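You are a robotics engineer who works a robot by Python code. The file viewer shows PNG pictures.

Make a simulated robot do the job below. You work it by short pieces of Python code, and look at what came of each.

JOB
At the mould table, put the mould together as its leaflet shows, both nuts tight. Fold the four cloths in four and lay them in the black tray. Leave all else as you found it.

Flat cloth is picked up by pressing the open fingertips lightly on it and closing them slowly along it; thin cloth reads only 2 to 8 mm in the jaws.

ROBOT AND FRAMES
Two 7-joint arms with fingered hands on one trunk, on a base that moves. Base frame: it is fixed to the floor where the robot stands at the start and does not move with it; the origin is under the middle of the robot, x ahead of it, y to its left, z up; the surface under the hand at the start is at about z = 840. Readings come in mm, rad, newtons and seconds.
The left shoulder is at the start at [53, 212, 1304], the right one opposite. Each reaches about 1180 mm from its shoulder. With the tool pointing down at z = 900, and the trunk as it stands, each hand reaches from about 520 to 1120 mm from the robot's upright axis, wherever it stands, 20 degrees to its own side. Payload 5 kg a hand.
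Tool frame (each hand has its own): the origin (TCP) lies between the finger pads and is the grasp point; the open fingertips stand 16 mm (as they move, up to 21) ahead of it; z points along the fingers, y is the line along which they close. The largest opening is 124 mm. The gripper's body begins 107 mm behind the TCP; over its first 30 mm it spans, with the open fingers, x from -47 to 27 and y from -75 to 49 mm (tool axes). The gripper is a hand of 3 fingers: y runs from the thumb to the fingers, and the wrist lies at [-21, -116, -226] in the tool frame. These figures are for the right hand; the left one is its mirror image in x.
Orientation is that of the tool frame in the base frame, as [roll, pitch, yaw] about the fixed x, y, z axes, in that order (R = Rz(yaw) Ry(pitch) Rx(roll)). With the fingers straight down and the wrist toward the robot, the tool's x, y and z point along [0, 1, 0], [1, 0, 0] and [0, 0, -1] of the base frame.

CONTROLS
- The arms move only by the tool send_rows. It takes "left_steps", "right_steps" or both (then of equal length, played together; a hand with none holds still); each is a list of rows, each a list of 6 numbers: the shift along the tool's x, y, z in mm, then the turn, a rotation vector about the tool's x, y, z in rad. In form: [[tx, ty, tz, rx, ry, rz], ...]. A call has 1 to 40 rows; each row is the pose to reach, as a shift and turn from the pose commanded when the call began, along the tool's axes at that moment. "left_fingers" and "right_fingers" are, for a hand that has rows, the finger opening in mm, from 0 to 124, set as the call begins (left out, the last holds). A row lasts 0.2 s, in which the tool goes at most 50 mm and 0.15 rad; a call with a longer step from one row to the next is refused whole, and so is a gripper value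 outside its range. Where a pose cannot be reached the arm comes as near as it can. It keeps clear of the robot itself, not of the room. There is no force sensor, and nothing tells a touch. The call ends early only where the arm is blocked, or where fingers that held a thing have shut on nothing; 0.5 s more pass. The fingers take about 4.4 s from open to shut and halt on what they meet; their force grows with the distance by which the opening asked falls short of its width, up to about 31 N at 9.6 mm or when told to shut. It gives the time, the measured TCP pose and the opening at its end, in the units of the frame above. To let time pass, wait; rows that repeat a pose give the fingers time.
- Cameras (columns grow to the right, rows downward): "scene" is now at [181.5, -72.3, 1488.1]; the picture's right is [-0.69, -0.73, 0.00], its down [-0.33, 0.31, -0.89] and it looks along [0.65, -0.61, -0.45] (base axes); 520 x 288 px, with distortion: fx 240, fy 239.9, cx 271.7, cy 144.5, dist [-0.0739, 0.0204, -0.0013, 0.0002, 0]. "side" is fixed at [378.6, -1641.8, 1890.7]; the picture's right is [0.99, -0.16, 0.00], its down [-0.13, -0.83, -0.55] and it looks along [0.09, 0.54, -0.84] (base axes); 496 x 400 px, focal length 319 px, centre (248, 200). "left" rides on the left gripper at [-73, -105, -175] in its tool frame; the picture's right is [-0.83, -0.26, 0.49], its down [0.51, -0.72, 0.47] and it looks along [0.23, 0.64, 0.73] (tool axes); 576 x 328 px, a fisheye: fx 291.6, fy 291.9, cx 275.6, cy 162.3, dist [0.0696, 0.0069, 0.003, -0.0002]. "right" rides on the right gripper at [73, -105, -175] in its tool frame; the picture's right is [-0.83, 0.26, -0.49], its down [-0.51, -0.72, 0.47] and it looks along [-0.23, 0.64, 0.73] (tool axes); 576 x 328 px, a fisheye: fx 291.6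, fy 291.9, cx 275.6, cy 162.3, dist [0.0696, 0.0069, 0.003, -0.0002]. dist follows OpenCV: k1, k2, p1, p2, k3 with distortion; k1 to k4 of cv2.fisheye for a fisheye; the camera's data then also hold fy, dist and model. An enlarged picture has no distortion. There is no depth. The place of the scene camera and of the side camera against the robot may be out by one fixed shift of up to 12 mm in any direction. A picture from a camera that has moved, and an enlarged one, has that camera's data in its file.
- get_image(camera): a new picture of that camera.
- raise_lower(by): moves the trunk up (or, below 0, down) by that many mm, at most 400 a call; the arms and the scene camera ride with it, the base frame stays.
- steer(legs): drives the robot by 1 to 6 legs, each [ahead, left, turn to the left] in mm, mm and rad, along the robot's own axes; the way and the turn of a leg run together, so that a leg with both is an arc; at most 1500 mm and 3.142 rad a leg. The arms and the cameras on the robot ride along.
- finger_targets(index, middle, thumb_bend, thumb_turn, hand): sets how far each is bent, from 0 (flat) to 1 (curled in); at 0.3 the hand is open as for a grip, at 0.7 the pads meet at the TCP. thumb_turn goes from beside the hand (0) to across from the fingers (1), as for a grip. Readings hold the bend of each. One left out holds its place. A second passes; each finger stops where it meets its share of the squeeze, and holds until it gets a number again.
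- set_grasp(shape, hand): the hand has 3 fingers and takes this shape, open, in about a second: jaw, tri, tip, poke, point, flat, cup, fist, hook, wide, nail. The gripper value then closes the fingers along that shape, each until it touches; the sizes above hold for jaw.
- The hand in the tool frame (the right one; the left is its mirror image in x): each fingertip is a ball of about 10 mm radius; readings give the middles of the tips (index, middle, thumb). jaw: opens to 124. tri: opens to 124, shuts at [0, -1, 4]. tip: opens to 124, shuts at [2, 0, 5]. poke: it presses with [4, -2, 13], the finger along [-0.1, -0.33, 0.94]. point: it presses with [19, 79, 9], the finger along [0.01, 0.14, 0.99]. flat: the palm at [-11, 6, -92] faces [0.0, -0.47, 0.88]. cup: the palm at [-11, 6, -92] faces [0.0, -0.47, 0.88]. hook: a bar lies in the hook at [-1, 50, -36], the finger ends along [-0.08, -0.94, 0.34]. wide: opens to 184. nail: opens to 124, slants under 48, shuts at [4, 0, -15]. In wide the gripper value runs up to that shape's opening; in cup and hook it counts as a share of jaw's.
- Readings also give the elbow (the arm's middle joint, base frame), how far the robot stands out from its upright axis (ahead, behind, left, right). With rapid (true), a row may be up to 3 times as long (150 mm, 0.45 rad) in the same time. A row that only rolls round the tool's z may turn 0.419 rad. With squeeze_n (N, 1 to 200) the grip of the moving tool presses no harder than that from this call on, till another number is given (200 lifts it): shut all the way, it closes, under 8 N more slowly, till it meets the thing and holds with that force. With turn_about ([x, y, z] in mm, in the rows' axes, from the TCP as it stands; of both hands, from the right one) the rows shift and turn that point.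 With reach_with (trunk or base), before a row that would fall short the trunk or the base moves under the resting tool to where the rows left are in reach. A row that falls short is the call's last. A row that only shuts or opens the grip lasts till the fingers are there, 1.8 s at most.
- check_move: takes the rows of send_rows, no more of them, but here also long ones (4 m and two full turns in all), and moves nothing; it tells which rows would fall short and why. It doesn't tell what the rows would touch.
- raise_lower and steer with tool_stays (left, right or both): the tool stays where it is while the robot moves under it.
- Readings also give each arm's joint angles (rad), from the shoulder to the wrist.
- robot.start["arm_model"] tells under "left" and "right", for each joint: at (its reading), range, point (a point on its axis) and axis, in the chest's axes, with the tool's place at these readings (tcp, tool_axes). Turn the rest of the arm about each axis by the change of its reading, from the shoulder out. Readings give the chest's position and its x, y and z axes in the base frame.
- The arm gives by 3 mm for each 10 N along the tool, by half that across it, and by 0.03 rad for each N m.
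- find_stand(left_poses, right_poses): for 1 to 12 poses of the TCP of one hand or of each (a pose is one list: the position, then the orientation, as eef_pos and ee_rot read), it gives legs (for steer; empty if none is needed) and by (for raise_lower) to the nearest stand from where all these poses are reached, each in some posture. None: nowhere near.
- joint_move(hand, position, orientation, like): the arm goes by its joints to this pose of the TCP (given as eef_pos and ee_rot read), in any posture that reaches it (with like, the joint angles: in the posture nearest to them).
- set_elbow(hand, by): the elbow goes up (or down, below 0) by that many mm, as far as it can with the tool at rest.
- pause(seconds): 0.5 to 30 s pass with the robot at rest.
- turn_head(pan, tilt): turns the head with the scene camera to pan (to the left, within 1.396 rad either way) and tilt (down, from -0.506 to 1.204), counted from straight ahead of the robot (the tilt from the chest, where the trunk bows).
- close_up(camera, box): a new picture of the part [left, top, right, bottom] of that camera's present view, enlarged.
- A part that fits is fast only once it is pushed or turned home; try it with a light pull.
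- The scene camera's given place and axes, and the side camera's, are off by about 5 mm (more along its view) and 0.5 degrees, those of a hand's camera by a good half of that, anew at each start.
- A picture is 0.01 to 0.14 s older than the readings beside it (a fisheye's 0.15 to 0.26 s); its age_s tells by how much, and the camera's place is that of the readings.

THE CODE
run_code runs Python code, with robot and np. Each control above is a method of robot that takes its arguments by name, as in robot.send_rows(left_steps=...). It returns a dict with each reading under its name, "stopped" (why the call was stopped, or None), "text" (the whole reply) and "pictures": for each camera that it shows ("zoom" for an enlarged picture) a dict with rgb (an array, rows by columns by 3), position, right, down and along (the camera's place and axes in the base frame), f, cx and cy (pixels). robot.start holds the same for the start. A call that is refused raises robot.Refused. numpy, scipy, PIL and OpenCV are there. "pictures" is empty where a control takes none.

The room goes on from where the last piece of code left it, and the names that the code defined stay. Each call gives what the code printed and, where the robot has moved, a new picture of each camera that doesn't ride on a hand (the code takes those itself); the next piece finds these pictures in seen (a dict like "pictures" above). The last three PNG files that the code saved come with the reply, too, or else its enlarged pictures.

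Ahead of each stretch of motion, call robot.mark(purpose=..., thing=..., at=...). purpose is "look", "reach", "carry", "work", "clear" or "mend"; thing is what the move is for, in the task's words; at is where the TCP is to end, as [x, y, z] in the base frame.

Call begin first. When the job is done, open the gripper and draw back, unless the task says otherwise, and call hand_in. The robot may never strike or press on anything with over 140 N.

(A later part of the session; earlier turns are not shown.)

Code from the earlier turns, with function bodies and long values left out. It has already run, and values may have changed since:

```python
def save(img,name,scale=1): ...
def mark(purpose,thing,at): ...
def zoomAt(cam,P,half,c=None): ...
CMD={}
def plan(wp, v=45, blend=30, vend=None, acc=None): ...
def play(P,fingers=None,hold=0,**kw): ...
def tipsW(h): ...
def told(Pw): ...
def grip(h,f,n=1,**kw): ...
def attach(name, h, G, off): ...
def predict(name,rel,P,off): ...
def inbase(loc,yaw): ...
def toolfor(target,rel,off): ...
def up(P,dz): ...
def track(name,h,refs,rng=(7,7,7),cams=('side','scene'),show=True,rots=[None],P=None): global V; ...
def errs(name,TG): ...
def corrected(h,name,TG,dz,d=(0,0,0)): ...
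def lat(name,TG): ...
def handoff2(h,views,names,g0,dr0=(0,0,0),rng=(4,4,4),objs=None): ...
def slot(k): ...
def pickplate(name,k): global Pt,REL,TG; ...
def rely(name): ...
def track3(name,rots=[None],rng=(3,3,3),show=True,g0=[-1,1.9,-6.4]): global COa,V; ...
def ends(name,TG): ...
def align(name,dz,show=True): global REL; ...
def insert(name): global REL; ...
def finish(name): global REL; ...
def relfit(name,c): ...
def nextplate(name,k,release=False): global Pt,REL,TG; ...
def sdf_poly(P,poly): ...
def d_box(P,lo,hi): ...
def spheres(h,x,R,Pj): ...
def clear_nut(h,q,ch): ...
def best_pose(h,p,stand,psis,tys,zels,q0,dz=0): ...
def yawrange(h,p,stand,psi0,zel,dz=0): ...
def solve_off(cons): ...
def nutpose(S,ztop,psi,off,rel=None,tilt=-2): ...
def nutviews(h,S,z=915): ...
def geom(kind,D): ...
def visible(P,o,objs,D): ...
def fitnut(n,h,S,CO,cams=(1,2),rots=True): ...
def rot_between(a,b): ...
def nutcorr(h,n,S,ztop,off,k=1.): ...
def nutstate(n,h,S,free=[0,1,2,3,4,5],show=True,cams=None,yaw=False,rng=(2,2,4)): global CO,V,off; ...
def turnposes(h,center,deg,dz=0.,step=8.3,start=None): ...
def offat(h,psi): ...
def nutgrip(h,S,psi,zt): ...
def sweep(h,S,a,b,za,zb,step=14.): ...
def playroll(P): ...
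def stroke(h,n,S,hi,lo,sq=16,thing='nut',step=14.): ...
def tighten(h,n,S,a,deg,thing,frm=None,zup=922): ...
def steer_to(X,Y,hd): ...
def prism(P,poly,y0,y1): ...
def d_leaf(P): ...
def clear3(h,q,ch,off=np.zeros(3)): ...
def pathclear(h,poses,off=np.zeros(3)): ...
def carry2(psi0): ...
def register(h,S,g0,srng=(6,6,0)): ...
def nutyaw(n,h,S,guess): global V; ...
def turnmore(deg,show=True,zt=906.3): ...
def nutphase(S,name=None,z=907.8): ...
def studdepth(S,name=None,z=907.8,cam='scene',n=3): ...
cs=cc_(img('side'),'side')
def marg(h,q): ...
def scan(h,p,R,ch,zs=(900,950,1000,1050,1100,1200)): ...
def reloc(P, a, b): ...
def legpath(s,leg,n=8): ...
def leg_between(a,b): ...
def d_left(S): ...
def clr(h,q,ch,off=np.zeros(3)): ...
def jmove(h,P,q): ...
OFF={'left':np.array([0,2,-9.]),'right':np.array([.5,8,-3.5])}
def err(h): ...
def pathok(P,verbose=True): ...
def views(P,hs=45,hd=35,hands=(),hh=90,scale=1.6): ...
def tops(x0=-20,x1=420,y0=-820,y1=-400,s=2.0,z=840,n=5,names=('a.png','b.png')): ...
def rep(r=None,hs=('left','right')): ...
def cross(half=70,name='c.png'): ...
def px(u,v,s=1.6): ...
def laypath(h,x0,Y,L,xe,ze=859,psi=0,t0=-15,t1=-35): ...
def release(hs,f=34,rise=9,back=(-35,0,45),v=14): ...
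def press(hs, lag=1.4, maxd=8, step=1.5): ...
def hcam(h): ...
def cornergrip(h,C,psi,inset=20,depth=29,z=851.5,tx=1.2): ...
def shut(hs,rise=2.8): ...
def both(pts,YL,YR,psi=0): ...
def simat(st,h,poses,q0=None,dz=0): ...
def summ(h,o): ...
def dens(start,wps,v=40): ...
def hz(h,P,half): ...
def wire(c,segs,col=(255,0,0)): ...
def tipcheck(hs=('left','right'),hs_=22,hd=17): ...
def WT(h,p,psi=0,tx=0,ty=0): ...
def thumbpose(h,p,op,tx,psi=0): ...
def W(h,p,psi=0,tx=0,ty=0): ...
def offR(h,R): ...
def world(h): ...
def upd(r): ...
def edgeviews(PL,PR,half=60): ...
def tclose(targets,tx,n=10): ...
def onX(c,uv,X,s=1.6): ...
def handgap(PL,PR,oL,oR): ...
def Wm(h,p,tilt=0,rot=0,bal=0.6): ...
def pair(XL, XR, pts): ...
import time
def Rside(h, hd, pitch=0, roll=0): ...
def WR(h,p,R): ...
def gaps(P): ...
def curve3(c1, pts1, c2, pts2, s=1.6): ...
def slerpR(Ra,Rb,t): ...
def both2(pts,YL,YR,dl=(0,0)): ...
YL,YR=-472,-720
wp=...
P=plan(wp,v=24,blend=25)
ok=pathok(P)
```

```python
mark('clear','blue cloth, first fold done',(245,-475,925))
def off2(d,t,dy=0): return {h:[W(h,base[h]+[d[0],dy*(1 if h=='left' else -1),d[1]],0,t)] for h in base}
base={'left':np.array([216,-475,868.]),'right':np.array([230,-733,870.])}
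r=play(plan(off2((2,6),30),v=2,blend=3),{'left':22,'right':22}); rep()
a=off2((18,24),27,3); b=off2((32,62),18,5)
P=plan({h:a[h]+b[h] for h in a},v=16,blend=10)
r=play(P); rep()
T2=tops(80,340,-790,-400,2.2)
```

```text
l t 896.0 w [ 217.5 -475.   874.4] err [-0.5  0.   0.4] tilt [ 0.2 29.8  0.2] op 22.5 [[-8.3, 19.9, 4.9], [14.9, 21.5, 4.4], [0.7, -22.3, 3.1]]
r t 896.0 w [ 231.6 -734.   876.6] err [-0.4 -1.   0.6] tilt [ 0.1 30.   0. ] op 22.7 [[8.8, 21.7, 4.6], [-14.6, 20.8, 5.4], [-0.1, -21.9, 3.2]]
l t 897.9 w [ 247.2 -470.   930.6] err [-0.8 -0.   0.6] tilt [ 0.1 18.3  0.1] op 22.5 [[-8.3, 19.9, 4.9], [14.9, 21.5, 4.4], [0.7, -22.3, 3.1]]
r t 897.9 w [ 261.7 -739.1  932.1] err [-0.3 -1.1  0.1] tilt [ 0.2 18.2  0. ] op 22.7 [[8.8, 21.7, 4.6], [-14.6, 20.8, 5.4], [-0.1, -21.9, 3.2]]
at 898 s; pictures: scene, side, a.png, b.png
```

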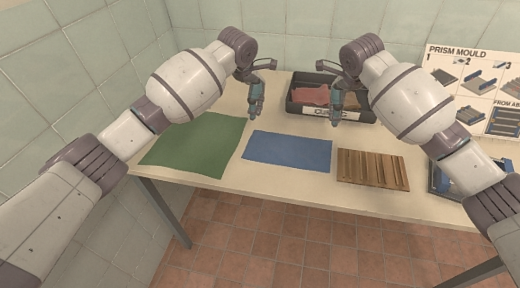

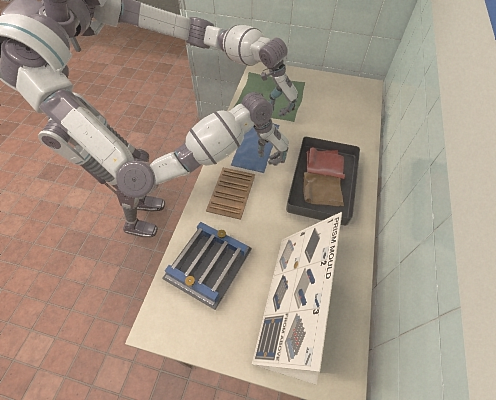

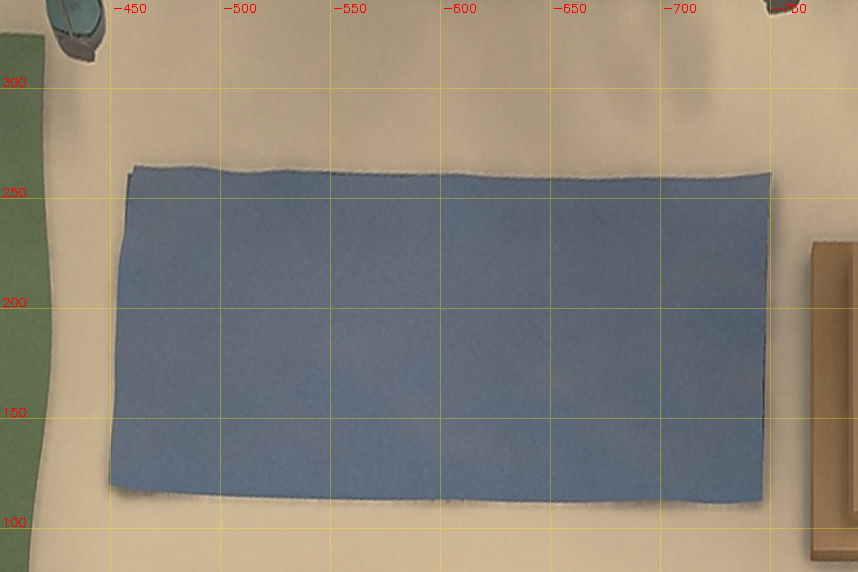

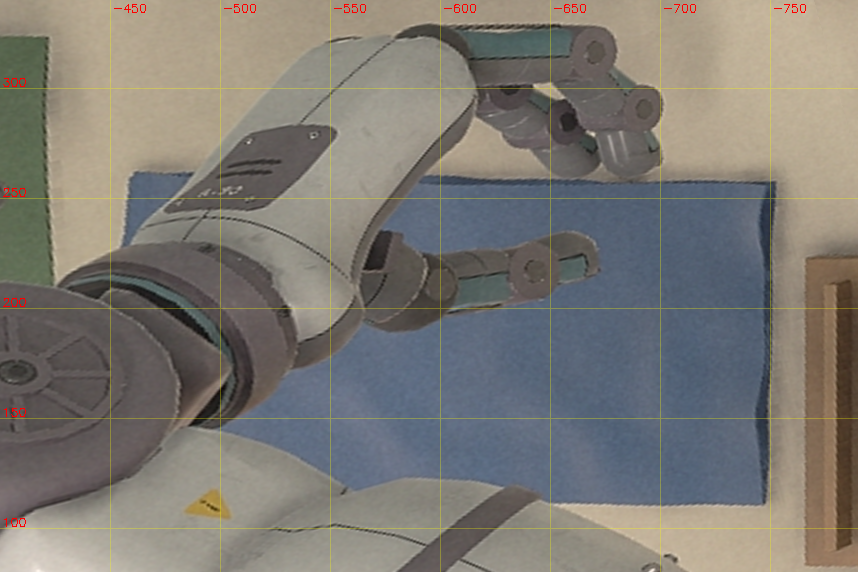

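```python
XR,XL=137,232; YMR,YML=-599,-603.5
wp={'left':[W('left',(243,-495,945),-45,6),Wm('left',(XL,-555,925)),Wm('left',(XL,YML,885),rot=-2),Wm('left',(XL,YML,856),rot=-2)],
    'right':[W('right',(190,-715,945),45,6),Wm('right',(XR,-648,925)),Wm('right',(XR,YMR,885),rot=-2),Wm('right',(XR,YMR,855),rot=-2)]}
P=plan(wp,v=40,blend=20); ok=pathok(P); g=gaps(P); print(ok,g)
if ok and min(g)>=7:
    mark('reach','blue cloth, middle ridge for the second fold',(XL,YML,853))
    r=play(P,{'left':82,'right':82}); rep()
    press(['left','right'],lag=1.8); rep()
    va,vb=views((185,-601,850),55,45)
```

```text
left 18 rows {'leaf': 381, 'back': 402, 'left': 237, 'table': 31} err 0.0 marg 0.48 elb [-149. -318. 1071.] q [ 1.37  0.25 -0.95  1.08  1.46 -1.4  -1.16]
right 18 rows {'leaf': 283, 'back': 392, 'left': 606, 'table': 30} err 0.0 marg 0.37 elb [ -130. -1055.  1019.] q [ 1.15  0.52 -0.89  1.61  1.27 -1.25 -0.63]
True [82, 90, 103, 119, 137, 132, 120, 106, 85, 67, 52, 41, 36, 35, 25, 15, 11, 11]
l t 902.0 w [ 231.7 -604.1  857.1] err [-0.3 -0.6  1.1] tilt [-92.    0.7   0. ] op 80.4 [[-7.6, 50.0, 4.4], [15.4, 49.7, 4.8], [0.2, -50.0, 4.4]]
r t 902.0 w [ 136.7 -599.8  855.4] err [-0.3 -0.8  0.4] tilt [88.   0.5  0. ] op 80.5 [[9.6, 50.4, 4.4], [-14.1, 50.7, 4.4], [-0.1, -51.7, 2.5]]
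pressed {'left': (np.float64(851.4), np.float64(1.8)), 'right': (np.float64(850.1), np.float64(1.6))}
l t 904.7 w [ 231.4 -603.7  851.4] err [-0.6 -0.2  2.9] tilt [-92.    0.4   0.2] op 81.8 [[-7.6, 50.0, 4.4], [14.9, 50.6, 4.2], [-0.9, -52.3, 3.2]]
r t 904.7 w [ 136.2 -600.   850.1] err [-0.8 -1.   2. ] tilt [87.9  0.3 -0.2] op 80.4 [[9.7, 51.1, 5.3], [-16.5, 50.8, 5.6], [-0.1, -51.7, 2.5]]
at 905 s; pictures: scene, side, a.png, b.png
```

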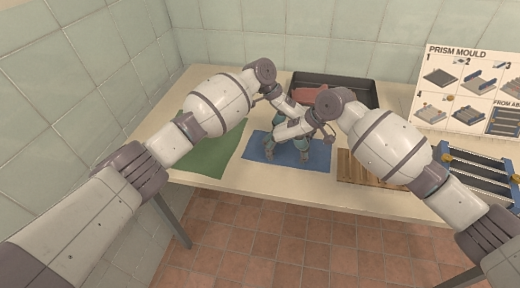

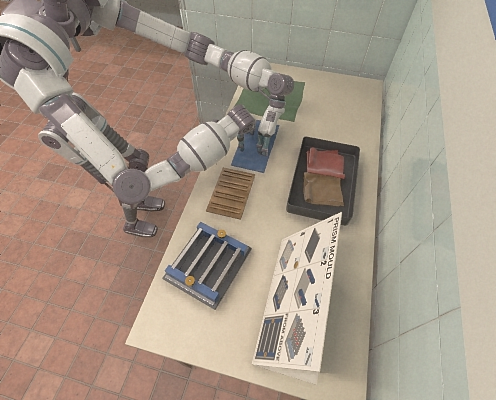

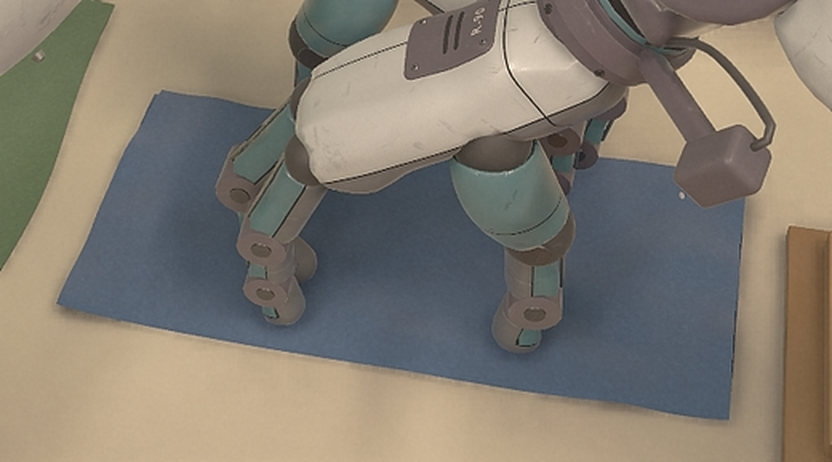

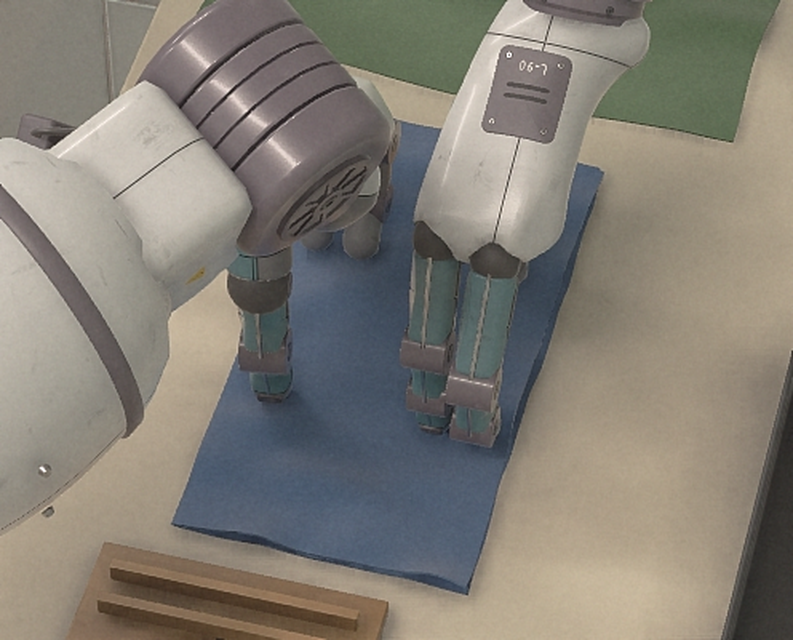

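```python
mark('work','blue cloth, raise and pinch the middle ridge',(XL,YML,853))
r=play({'left':[up(CMD['left'],-0.2)],'right':[up(CMD['right'],-0.6)]},{'left':59,'right':59}); rep()
va,vb=views((185,-601,850),55,45)
```

```text
l t 906.0 w [ 231.1 -603.8  849.1] err [-0.9 -0.3  0.8] tilt [-92.    0.5   0.1] op 39.5 [[-7.7, 21.7, 2.5], [15.3, 28.6, 3.4], [-2.2, -13.6, -0.7]]
r t 906.0 w [ 136.7 -599.7  848.1] err [-0.3 -0.7  0.6] tilt [88.   0.3  0. ] op 39.3 [[9.3, 21.2, 1.5], [-15.1, 28.5, 3.4], [1.9, -13.9, -0.5]]
at 907 s; pictures: scene, side, a.png, b.png
```

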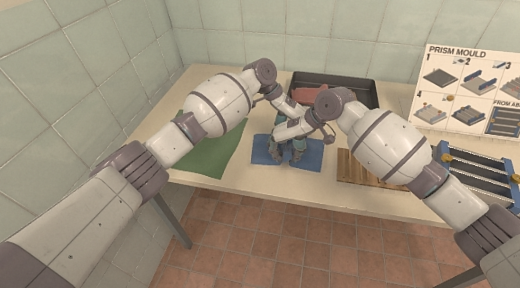

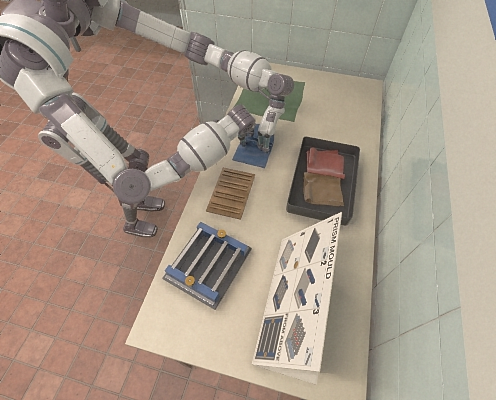

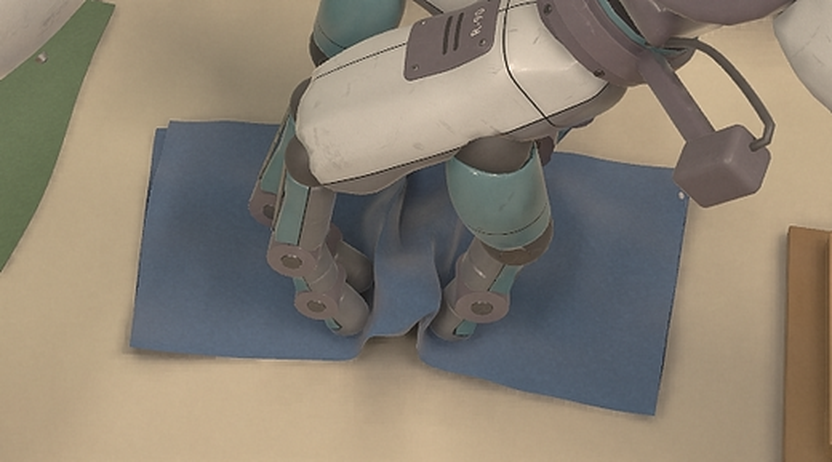

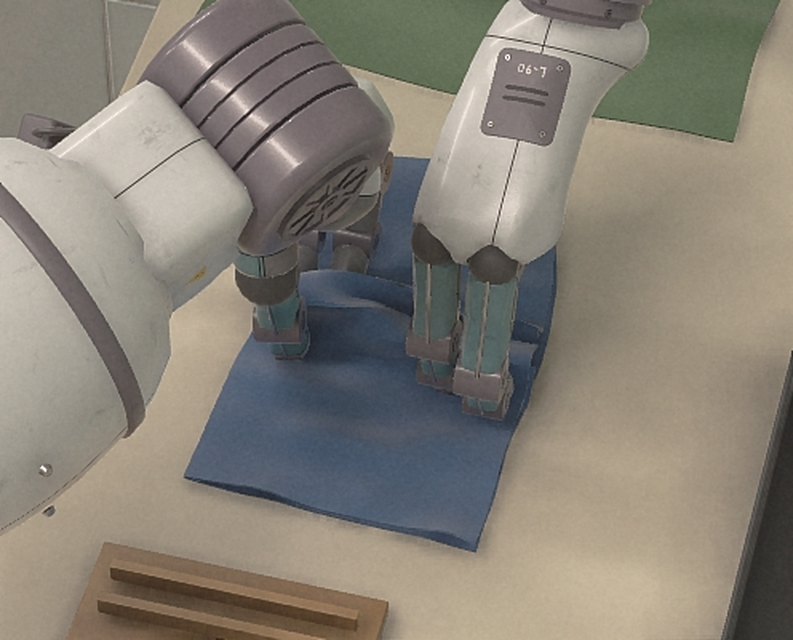

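```python
r=shut(['left','right'],rise=4.5)
va,vb=views((185,-601,860),50,42)
```

```text
l t 908.7 w [ 231.9 -604.   853.7] err [-0.1 -0.5  0.9] tilt [-92.    0.7   0. ] op 16.2 [[-7.6, 12.8, 2.2], [15.6, 11.5, 1.2], [-2.1, -4.1, -2.0]]
r t 908.7 w [ 136.5 -599.8  852. ] err [-0.5 -0.8 -0. ] tilt [88.   0.5  0. ] op 17.4 [[7.6, 12.6, 1.4], [-16.6, 14.4, 1.5], [0.7, -7.1, -0.7]]
l t 912.4 w [ 231.3 -603.9  854.5] err [-0.7 -0.4  1.7] tilt [-92.    0.7   0. ] op 0.0 [[-8.4, 3.9, 5.2], [16.6, 4.5, 5.0], [0.8, -6.6, 4.2]]
r t 912.4 w [ 136.6 -599.7  852.2] err [-0.4 -0.7  0.2] tilt [88.   0.5 -0.1] op 0.0 [[6.7, 8.5, 6.3], [-13.7, 8.5, 5.7], [-1.2, -11.7, 4.5]]
at 913 s; pictures: scene, side, a.png, b.png
```

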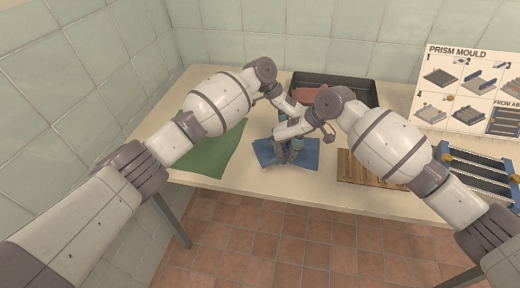

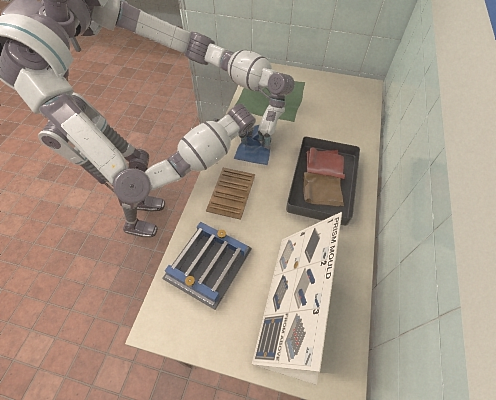

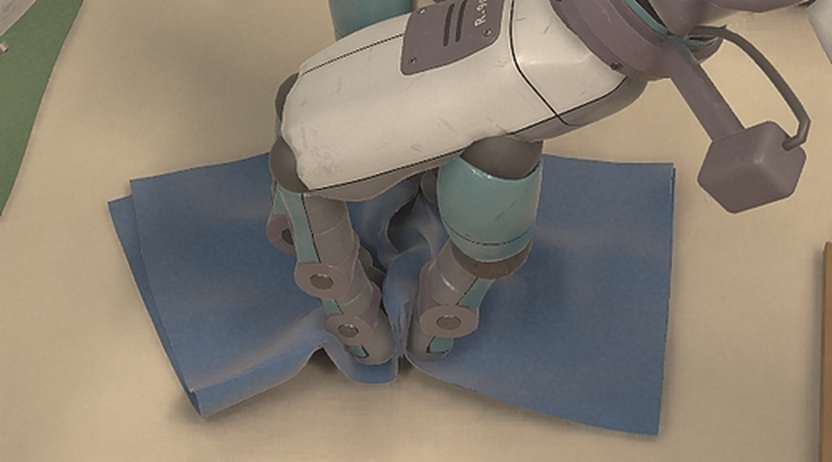

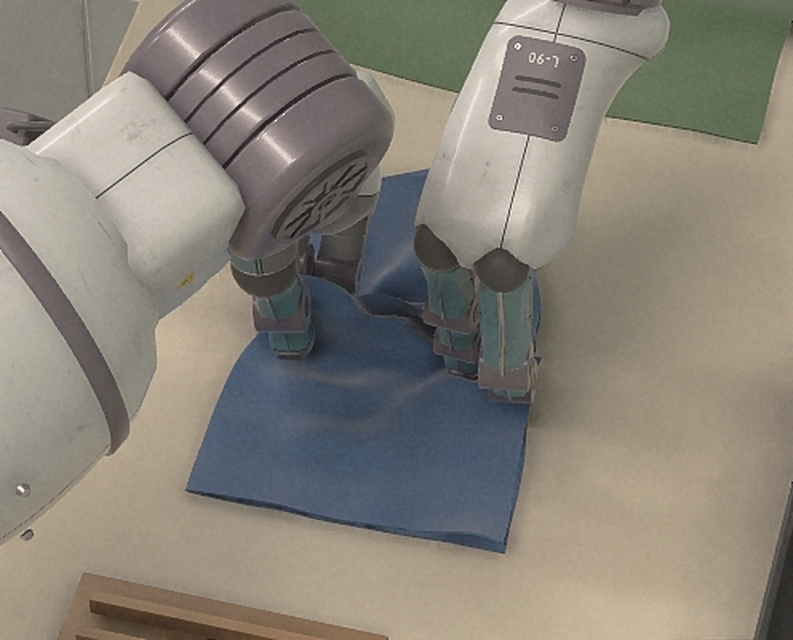

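```python
b=zoomAt('side',np.array([215,-603,855.]),20,cs); save(b['rgb'],'a.png',1.6)
zr=hz('right',world('left'),70); zl=hz('left',world('left'),70)
save(zr['rgb'],'b.png',1.3); save(zl['rgb'],'c.png',1.3)
```

```text
at 913 s; pictures: a.png, b.png, c.png
```

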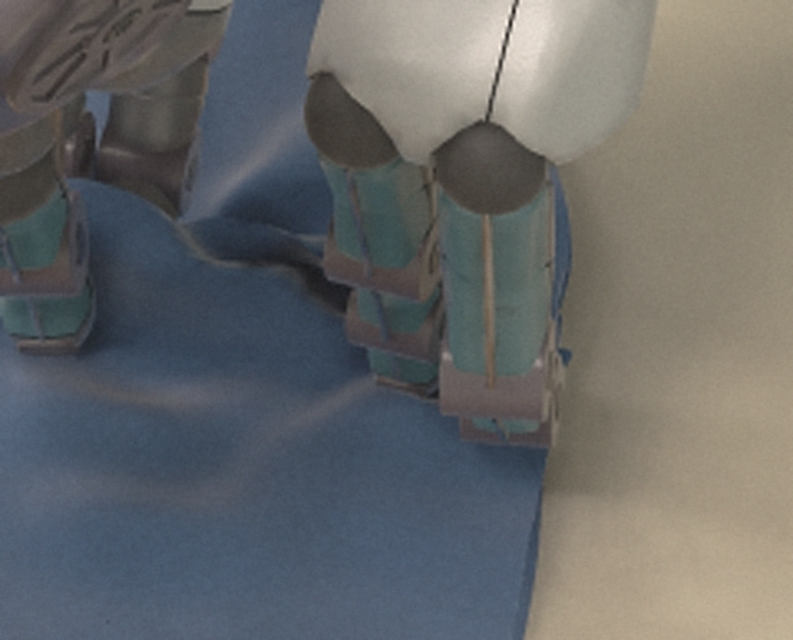

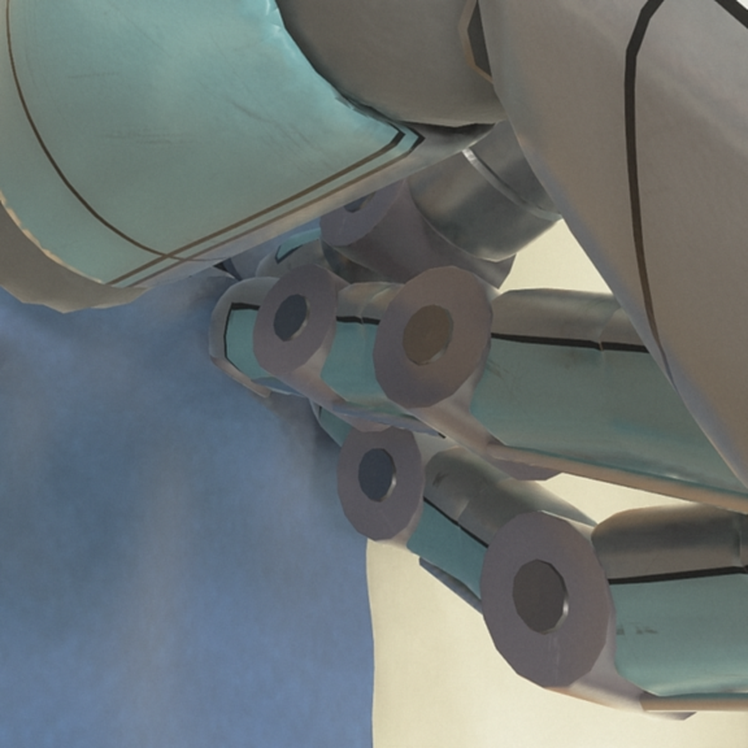

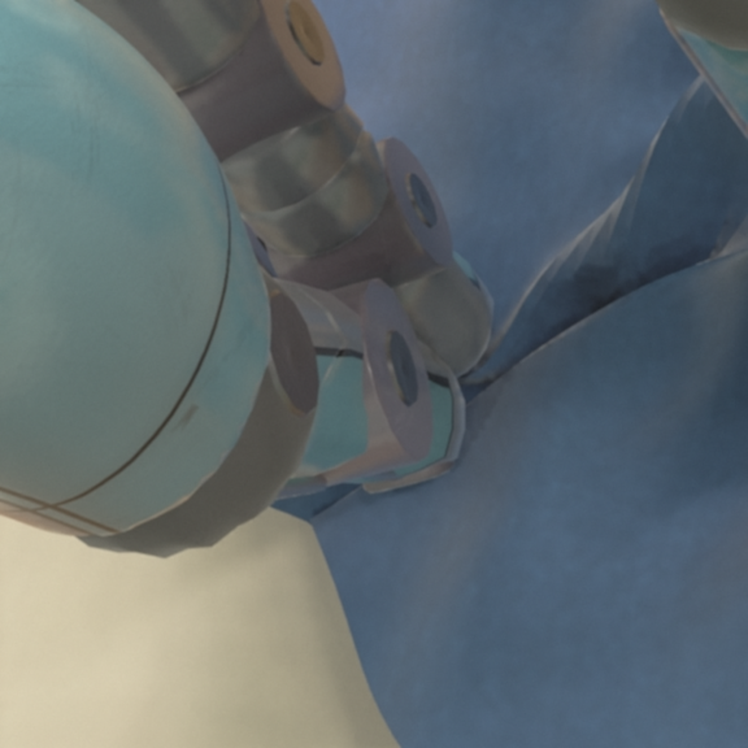

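```python
mark('mend','blue cloth, open the collapsed pleat',world('left'))
r=play({'left':[up(CMD['left'],-2.0)],'right':[up(CMD['right'],4)]}); rep()
r=play({'left':[CMD['left']]},{'left':50}); rep(hs=['left'])
va,vb=views((185,-601,860),50,42)
zl=hz('left',world('left'),95); save(zl['rgb'],'c.png',1.3)
```

```text
l t 913.1 w [ 231.4 -603.8  853.1] err [-0.6 -0.3  2.3] tilt [-92.    0.7  -0.1] op 0.0 [[-8.4, 3.9, 5.2], [18.0, 5.4, 5.0], [1.9, -6.0, 4.2]]
r t 913.1 w [ 136.7 -599.9  855.8] err [-0.3 -0.9 -0.2] tilt [88.   0.5 -0.1] op 0.0 [[6.7, 8.5, 6.3], [-14.4, 8.3, 6.3], [-1.2, -11.7, 4.5]]
l t 915.1 w [ 231.8 -603.7  851.2] err [-0.2 -0.2  0.4] tilt [-92.    0.7   0. ] op 30.1 [[-7.9, 16.9, 2.1], [15.3, 21.1, 1.9], [-1.8, -8.2, -1.4]]
at 916 s; pictures: scene, side, a.png, b.png, c.png
```

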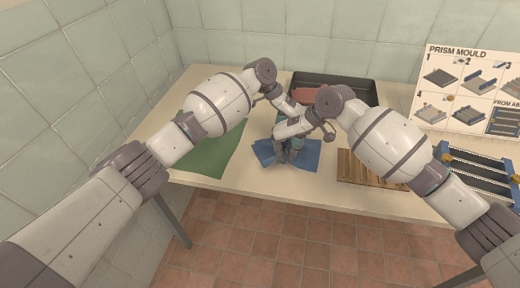

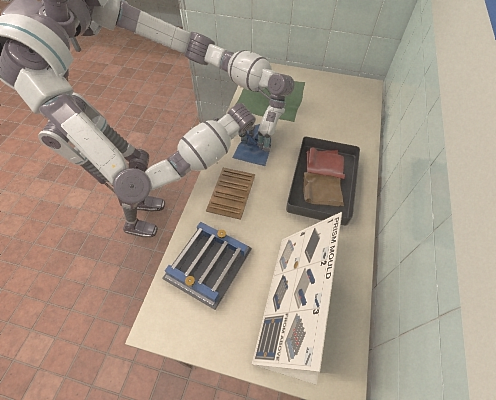

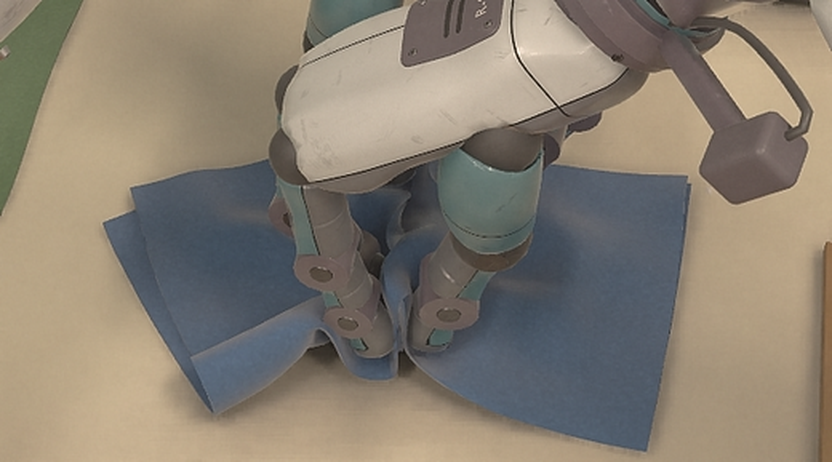

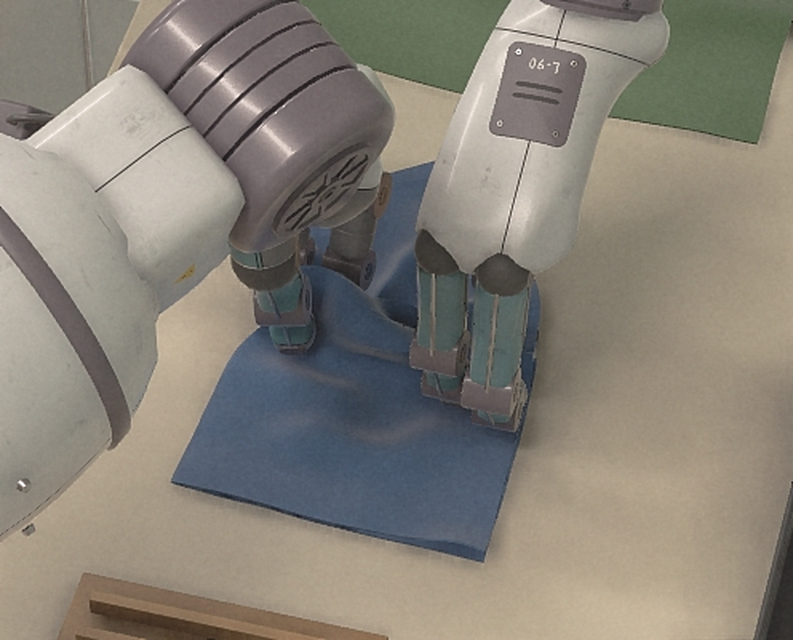

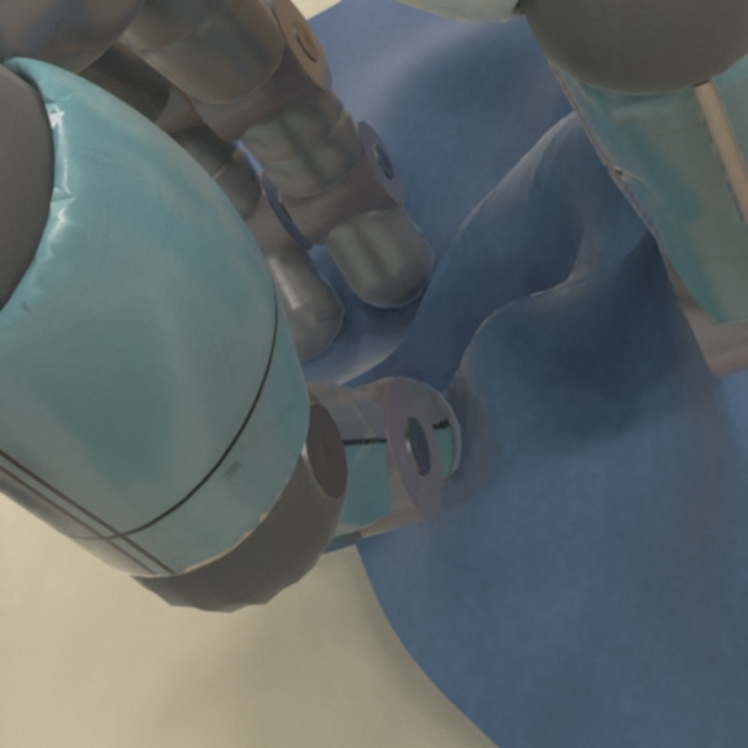

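```python
mark('mend','blue cloth, smooth it flat again',(185,-500,900))
r=play({'left':[up(CMD['left'],3),up(CMD['left'],10),up(CMD['left'],22)],'right':[CMD['right'],up(CMD['right'],2),up(CMD['right'],5)]},{'left':70,'right':70}); rep()
wp={'left':[Wm('left',(232,-595,905)),W('left',(205,-520,920),-45,0),W('left',(185,-490,905),0,0.6)],
    'right':[Wm('right',(137,-608,905)),W('right',(165,-680,920),45,0),W('right',(185,-705,905),0,0.6)]}
P=plan(wp,v=40,blend=20); ok=pathok(P); g=gaps(P); print(ok,g)
if ok and min(g)>=7:
    r=play(P); rep()
    T2=tops(60,320,-790,-420,2.3)
```

```text
l t 916.7 w [ 231.2 -603.6  872.9] err [-0.8 -0.1  0.1] tilt [-92.    0.7   0. ] op 69.3 [[-7.7, 45.1, 5.3], [15.9, 44.6, 4.9], [-0.1, -45.8, 3.9]]
r t 916.7 w [ 136.3 -600.   860.7] err [-0.7 -1.  -0.3] tilt [88.   0.5  0. ] op 66.4 [[9.3, 44.1, 5.5], [-15.7, 44.3, 5.4], [0.4, -46.7, 3.5]]
left 16 rows {'leaf': 389, 'back': 419, 'left': 211, 'table': 60} err 0.0 marg 0.58 elb [-261. -205. 1017.] q [ 1.14  0.53 -0.84  1.78  0.52 -1.42  0.7 ]
right 16 rows {'leaf': 339, 'back': 479, 'left': 609, 'table': 52} err 0.0 marg 0.42 elb [ -168. -1079.   991.] q [ 1.03  0.56 -0.75  1.9   0.37 -1.59  0.92]
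True [9, 13, 10, 5, 7, 11, 21, 41, 61, 76, 92, 88, 66, 46, 32, 25]
at 917 s; pictures: scene, side
```

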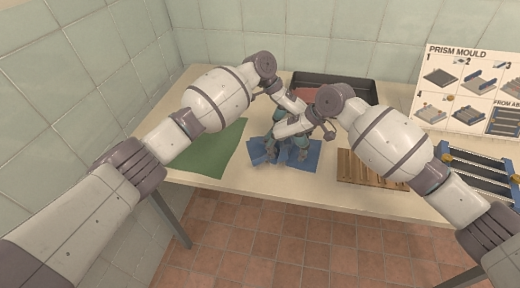

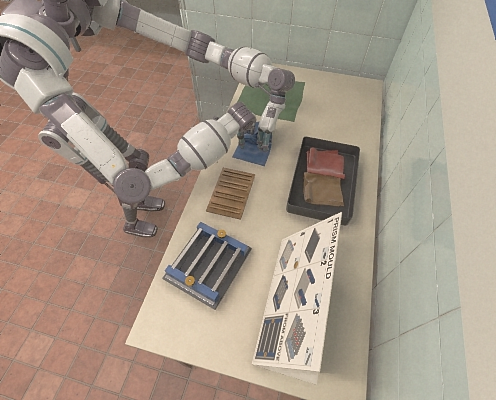

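```python
wp={'left':[Wm('left',(240,-585,905)),W('left',(212,-525,915),-50,0),W('left',(185,-500,900),-20,0.6)],
    'right':[Wm('right',(130,-618,905)),W('right',(158,-678,915),50,0),W('right',(180,-700,900),20,0.6)]}
P=plan(wp,v=40,blend=20); ok=pathok(P); g=gaps(P); print(ok,g)
if ok and min(g)>=7:
    r=play(P); rep()
    va,vb=views((185,-601,850),55,45); save(va['rgb'],'c.png',1.6)
    T2=tops(60,320,-790,-420,2.3)
```

```text
left 13 rows {'leaf': 390, 'back': 416, 'left': 207, 'table': 59} err 0.0 marg 0.57 elb [-263. -191. 1029.] q [ 1.16  0.57 -0.86  1.74  0.75 -1.26  0.35]
right 13 rows {'leaf': 358, 'back': 485, 'left': 612, 'table': 51} err 0.0 marg 0.62 elb [ -174. -1108.  1004.] q [ 1.03  0.63 -0.75  1.89  0.56 -1.39  0.62]
True [15, 30, 25, 22, 25, 26, 35, 50, 64, 80, 98, 97, 89]
l t 919.9 w [ 184.8 -500.1  899.7] err [-0.2 -0.1 -0.3] tilt [-19.9   0.5  -0.1] op 70.6 [[-7.7, 45.1, 5.3], [15.9, 44.6, 4.9], [-0.1, -45.8, 3.9]]
r t 919.9 w [ 179.4 -701.7  900.3] err [-0.6 -1.7  0.3] tilt [20.1  0.8 -0.1] op 69.3 [[8.9, 45.0, 5.6], [-16.1, 45.4, 4.4], [0.2, -45.6, 2.6]]
at 920 s; pictures: scene, side, c.png, a.png, b.png
```

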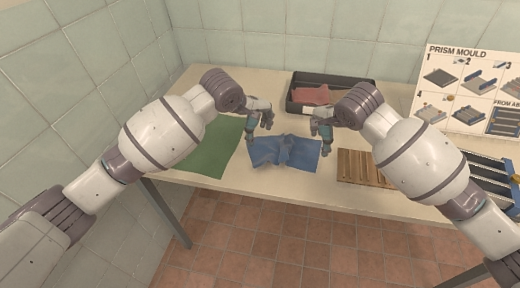

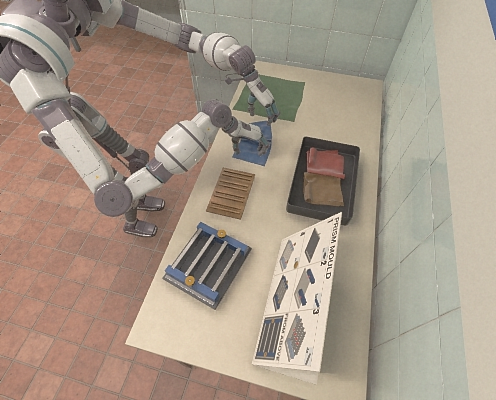

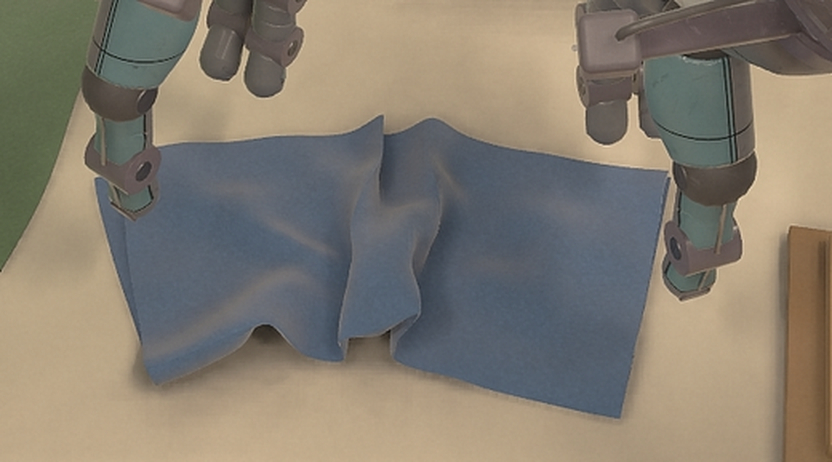

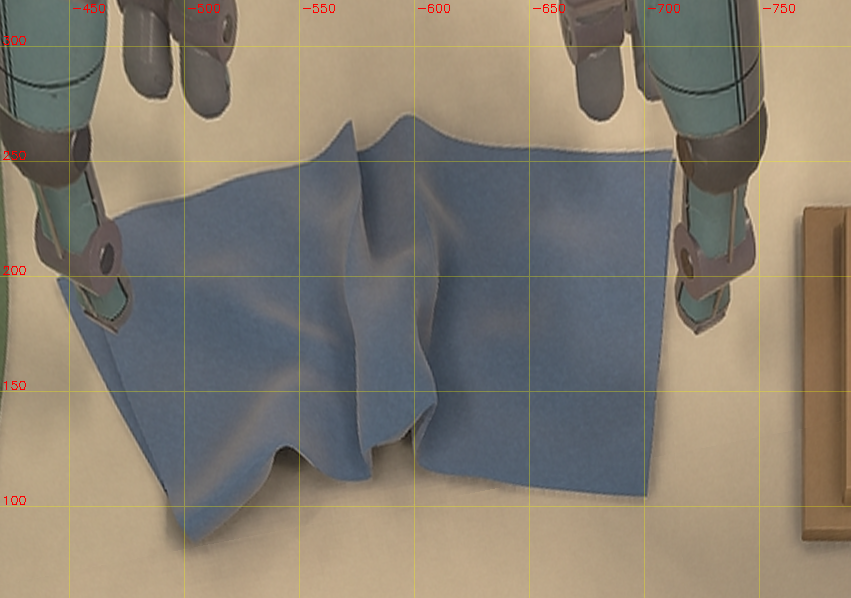

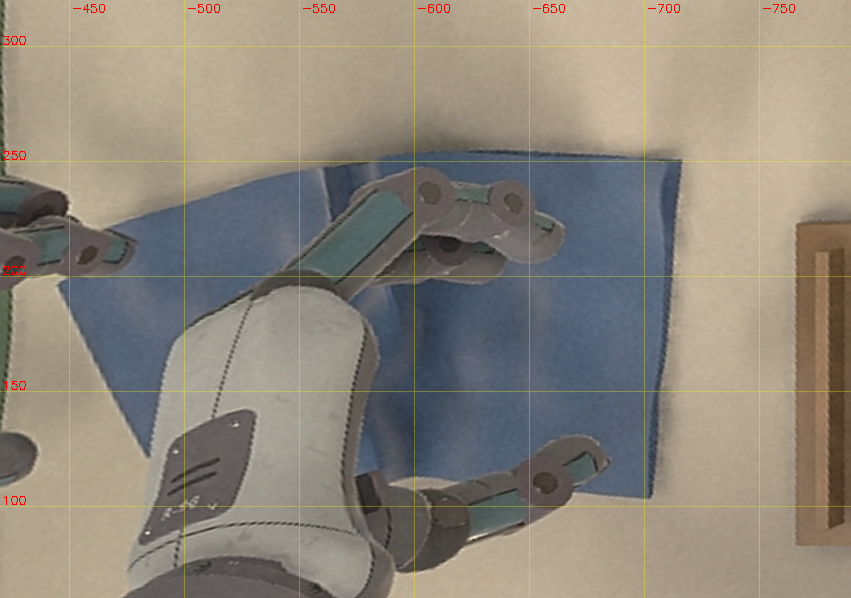

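```python
wp={'left':[W('left',(163,-500,880),12,0.6),W('left',(161,-501,855),16,0.6)],'right':[W('right',(181,-668,880),32,0.6),W('right',(182,-663,854),35,0.6)]}
P=plan(wp,v=30,blend=10); ok=pathok(P); g=gaps(P); print(ok,g)
if ok and min(g)>=7:
    r=play(P); press(['left','right'],lag=1.3); rep()
    zl_,zr_=[(CMD[h][0]+OFF[h])[2] for h in ('left','right')]; print(zl_,zr_)
    wp={'left':[W('left',(178,-478,zl_),0,0.6)],'right':[W('right',(185,-688,zr_),35,0.6)]}
    r=play(plan(wp,v=6)); rep()
    va,vb=views((185,-601,850),55,45); save(va['rgb'],'c.png',1.6)
    T2=tops(60,320,-790,-420,2.3)
```

```text
left 9 rows {'leaf': 521, 'back': 481, 'left': 209, 'table': 30} err 0.0 marg 0.47 elb [-278. -233.  979.] q [ 1.05  0.48 -0.86  1.81  0.3  -1.54  0.98]
right 9 rows {'leaf': 360, 'back': 485, 'left': 693, 'table': 29} err 0.0 marg 0.62 elb [ -171. -1093.   997.] q [ 1.03  0.6  -0.81  1.78  0.67 -1.22  0.36]
True [85, 76, 65, 55, 45, 37, 29, 25, 24]
pressed {'left': (np.float64(851.7), np.float64(1.2)), 'right': (np.float64(851.3), np.float64(1.4))}
l t 924.9 w [ 160.3 -501.2  851.7] err [-0.7 -0.2  1.4] tilt [15.9  0.4  0. ] op 70.8 [[-7.7, 45.1, 5.3], [15.9, 44.6, 4.9], [-0.1, -45.8, 3.9]]
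r t 924.9 w [ 181.7 -664.5  851.3] err [-0.3 -1.5  1.2] tilt [34.8  0.5 -0.1] op 69.0 [[8.9, 45.0, 5.6], [-15.3, 43.9, 5.2], [0.2, -45.6, 2.6]]
850.2999999999998 850.1
l t 929.0 w [ 177.7 -478.5  851.9] err [-0.3 -0.5  1.6] tilt [0.1 0.2 0.4] op 70.4 [[-7.7, 45.1, 5.3], [15.1, 43.9, 4.6], [-0.1, -45.8, 3.9]]
r t 929.0 w [ 184.  -688.7  850.7] err [-1.  -0.7  0.6] tilt [35.   0.6 -0.1] op 55.4 [[9.0, 36.1, 5.8], [-16.4, 37.3, 4.4], [0.5, -39.3, 2.9]]
at 929 s; pictures: scene, side, c.png, a.png, b.png
```

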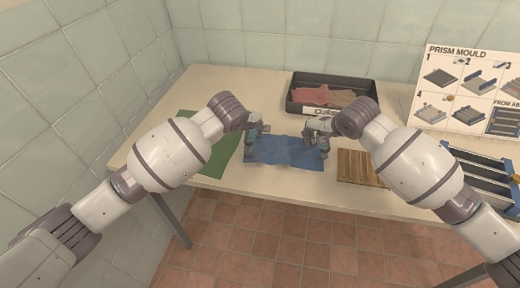

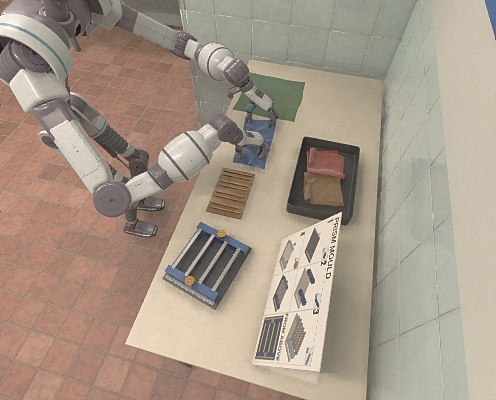

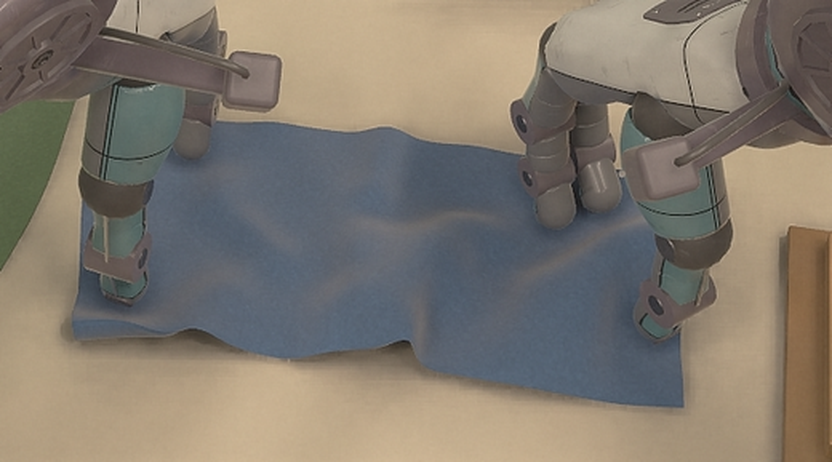

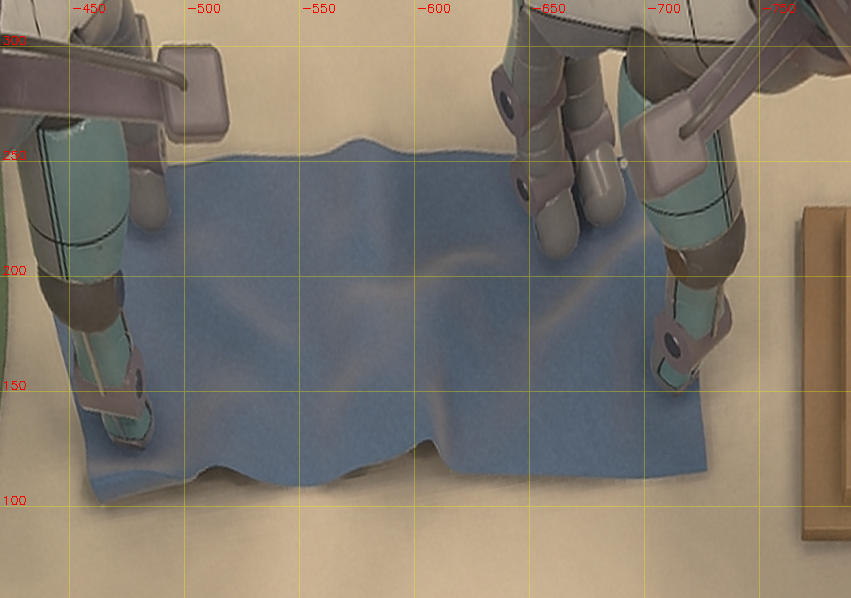

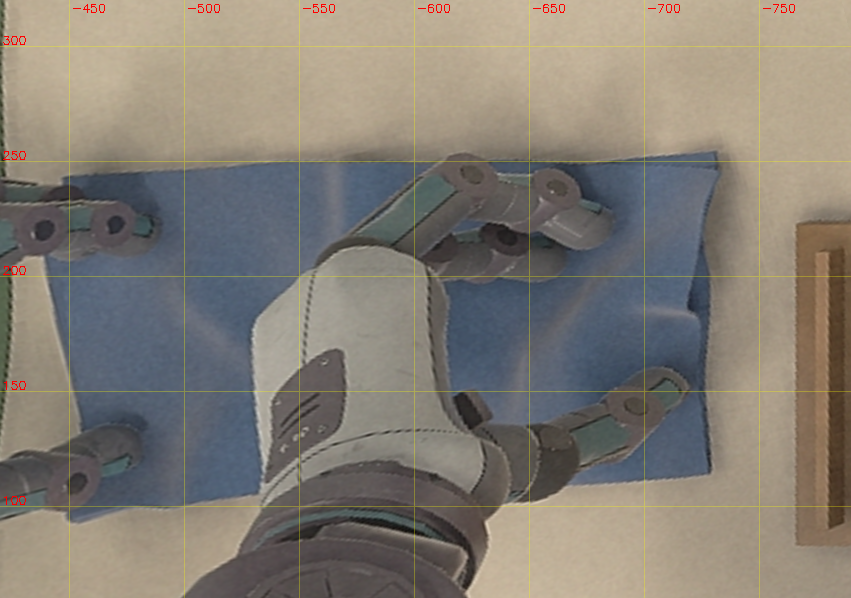

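```python
wp={'left':[W('left',(184,-469,zl_),-7,0.6)],'right':[W('right',(186,-700,zr_),37,0.6)]}
r=play(plan(wp,v=5),{'right':74}); rep()
r=play({h:[up(CMD[h],6),up(CMD[h],18),up(CMD[h],35)] for h in ('left','right')}); rep()
va,vb=views((185,-601,850),55,45); save(va['rgb'],'c.png',1.6)
T2=tops(60,320,-790,-420,2.3)
```

```text
l t 931.5 w [ 183.3 -469.2  852.4] err [-0.7 -0.2  2.1] tilt [-7.   0.3  0.2] op 70.6 [[-8.9, 44.7, 4.5], [16.3, 44.5, 5.5], [-0.1, -45.8, 3.9]]
r t 931.5 w [ 185.2 -701.   850.8] err [-0.8 -1.   0.7] tilt [37.   0.4 -0.1] op 73.1 [[9.2, 46.3, 5.3], [-15.6, 47.0, 4.4], [-0.1, -49.1, 2.9]]
l t 932.7 w [ 183.3 -468.7  886.1] err [-0.7  0.3  0.8] tilt [-7.   0.6  0.1] op 70.8 [[-8.2, 45.2, 5.1], [16.3, 44.5, 5.5], [-0.1, -45.8, 3.9]]
r t 932.7 w [ 185.3 -700.8  885.5] err [-0.7 -0.8  0.4] tilt [37.   0.5 -0.1] op 73.1 [[9.2, 46.3, 5.3], [-15.6, 47.0, 4.4], [-0.1, -49.1, 2.9]]
at 933 s; pictures: scene, side, c.png, a.png, b.png
```

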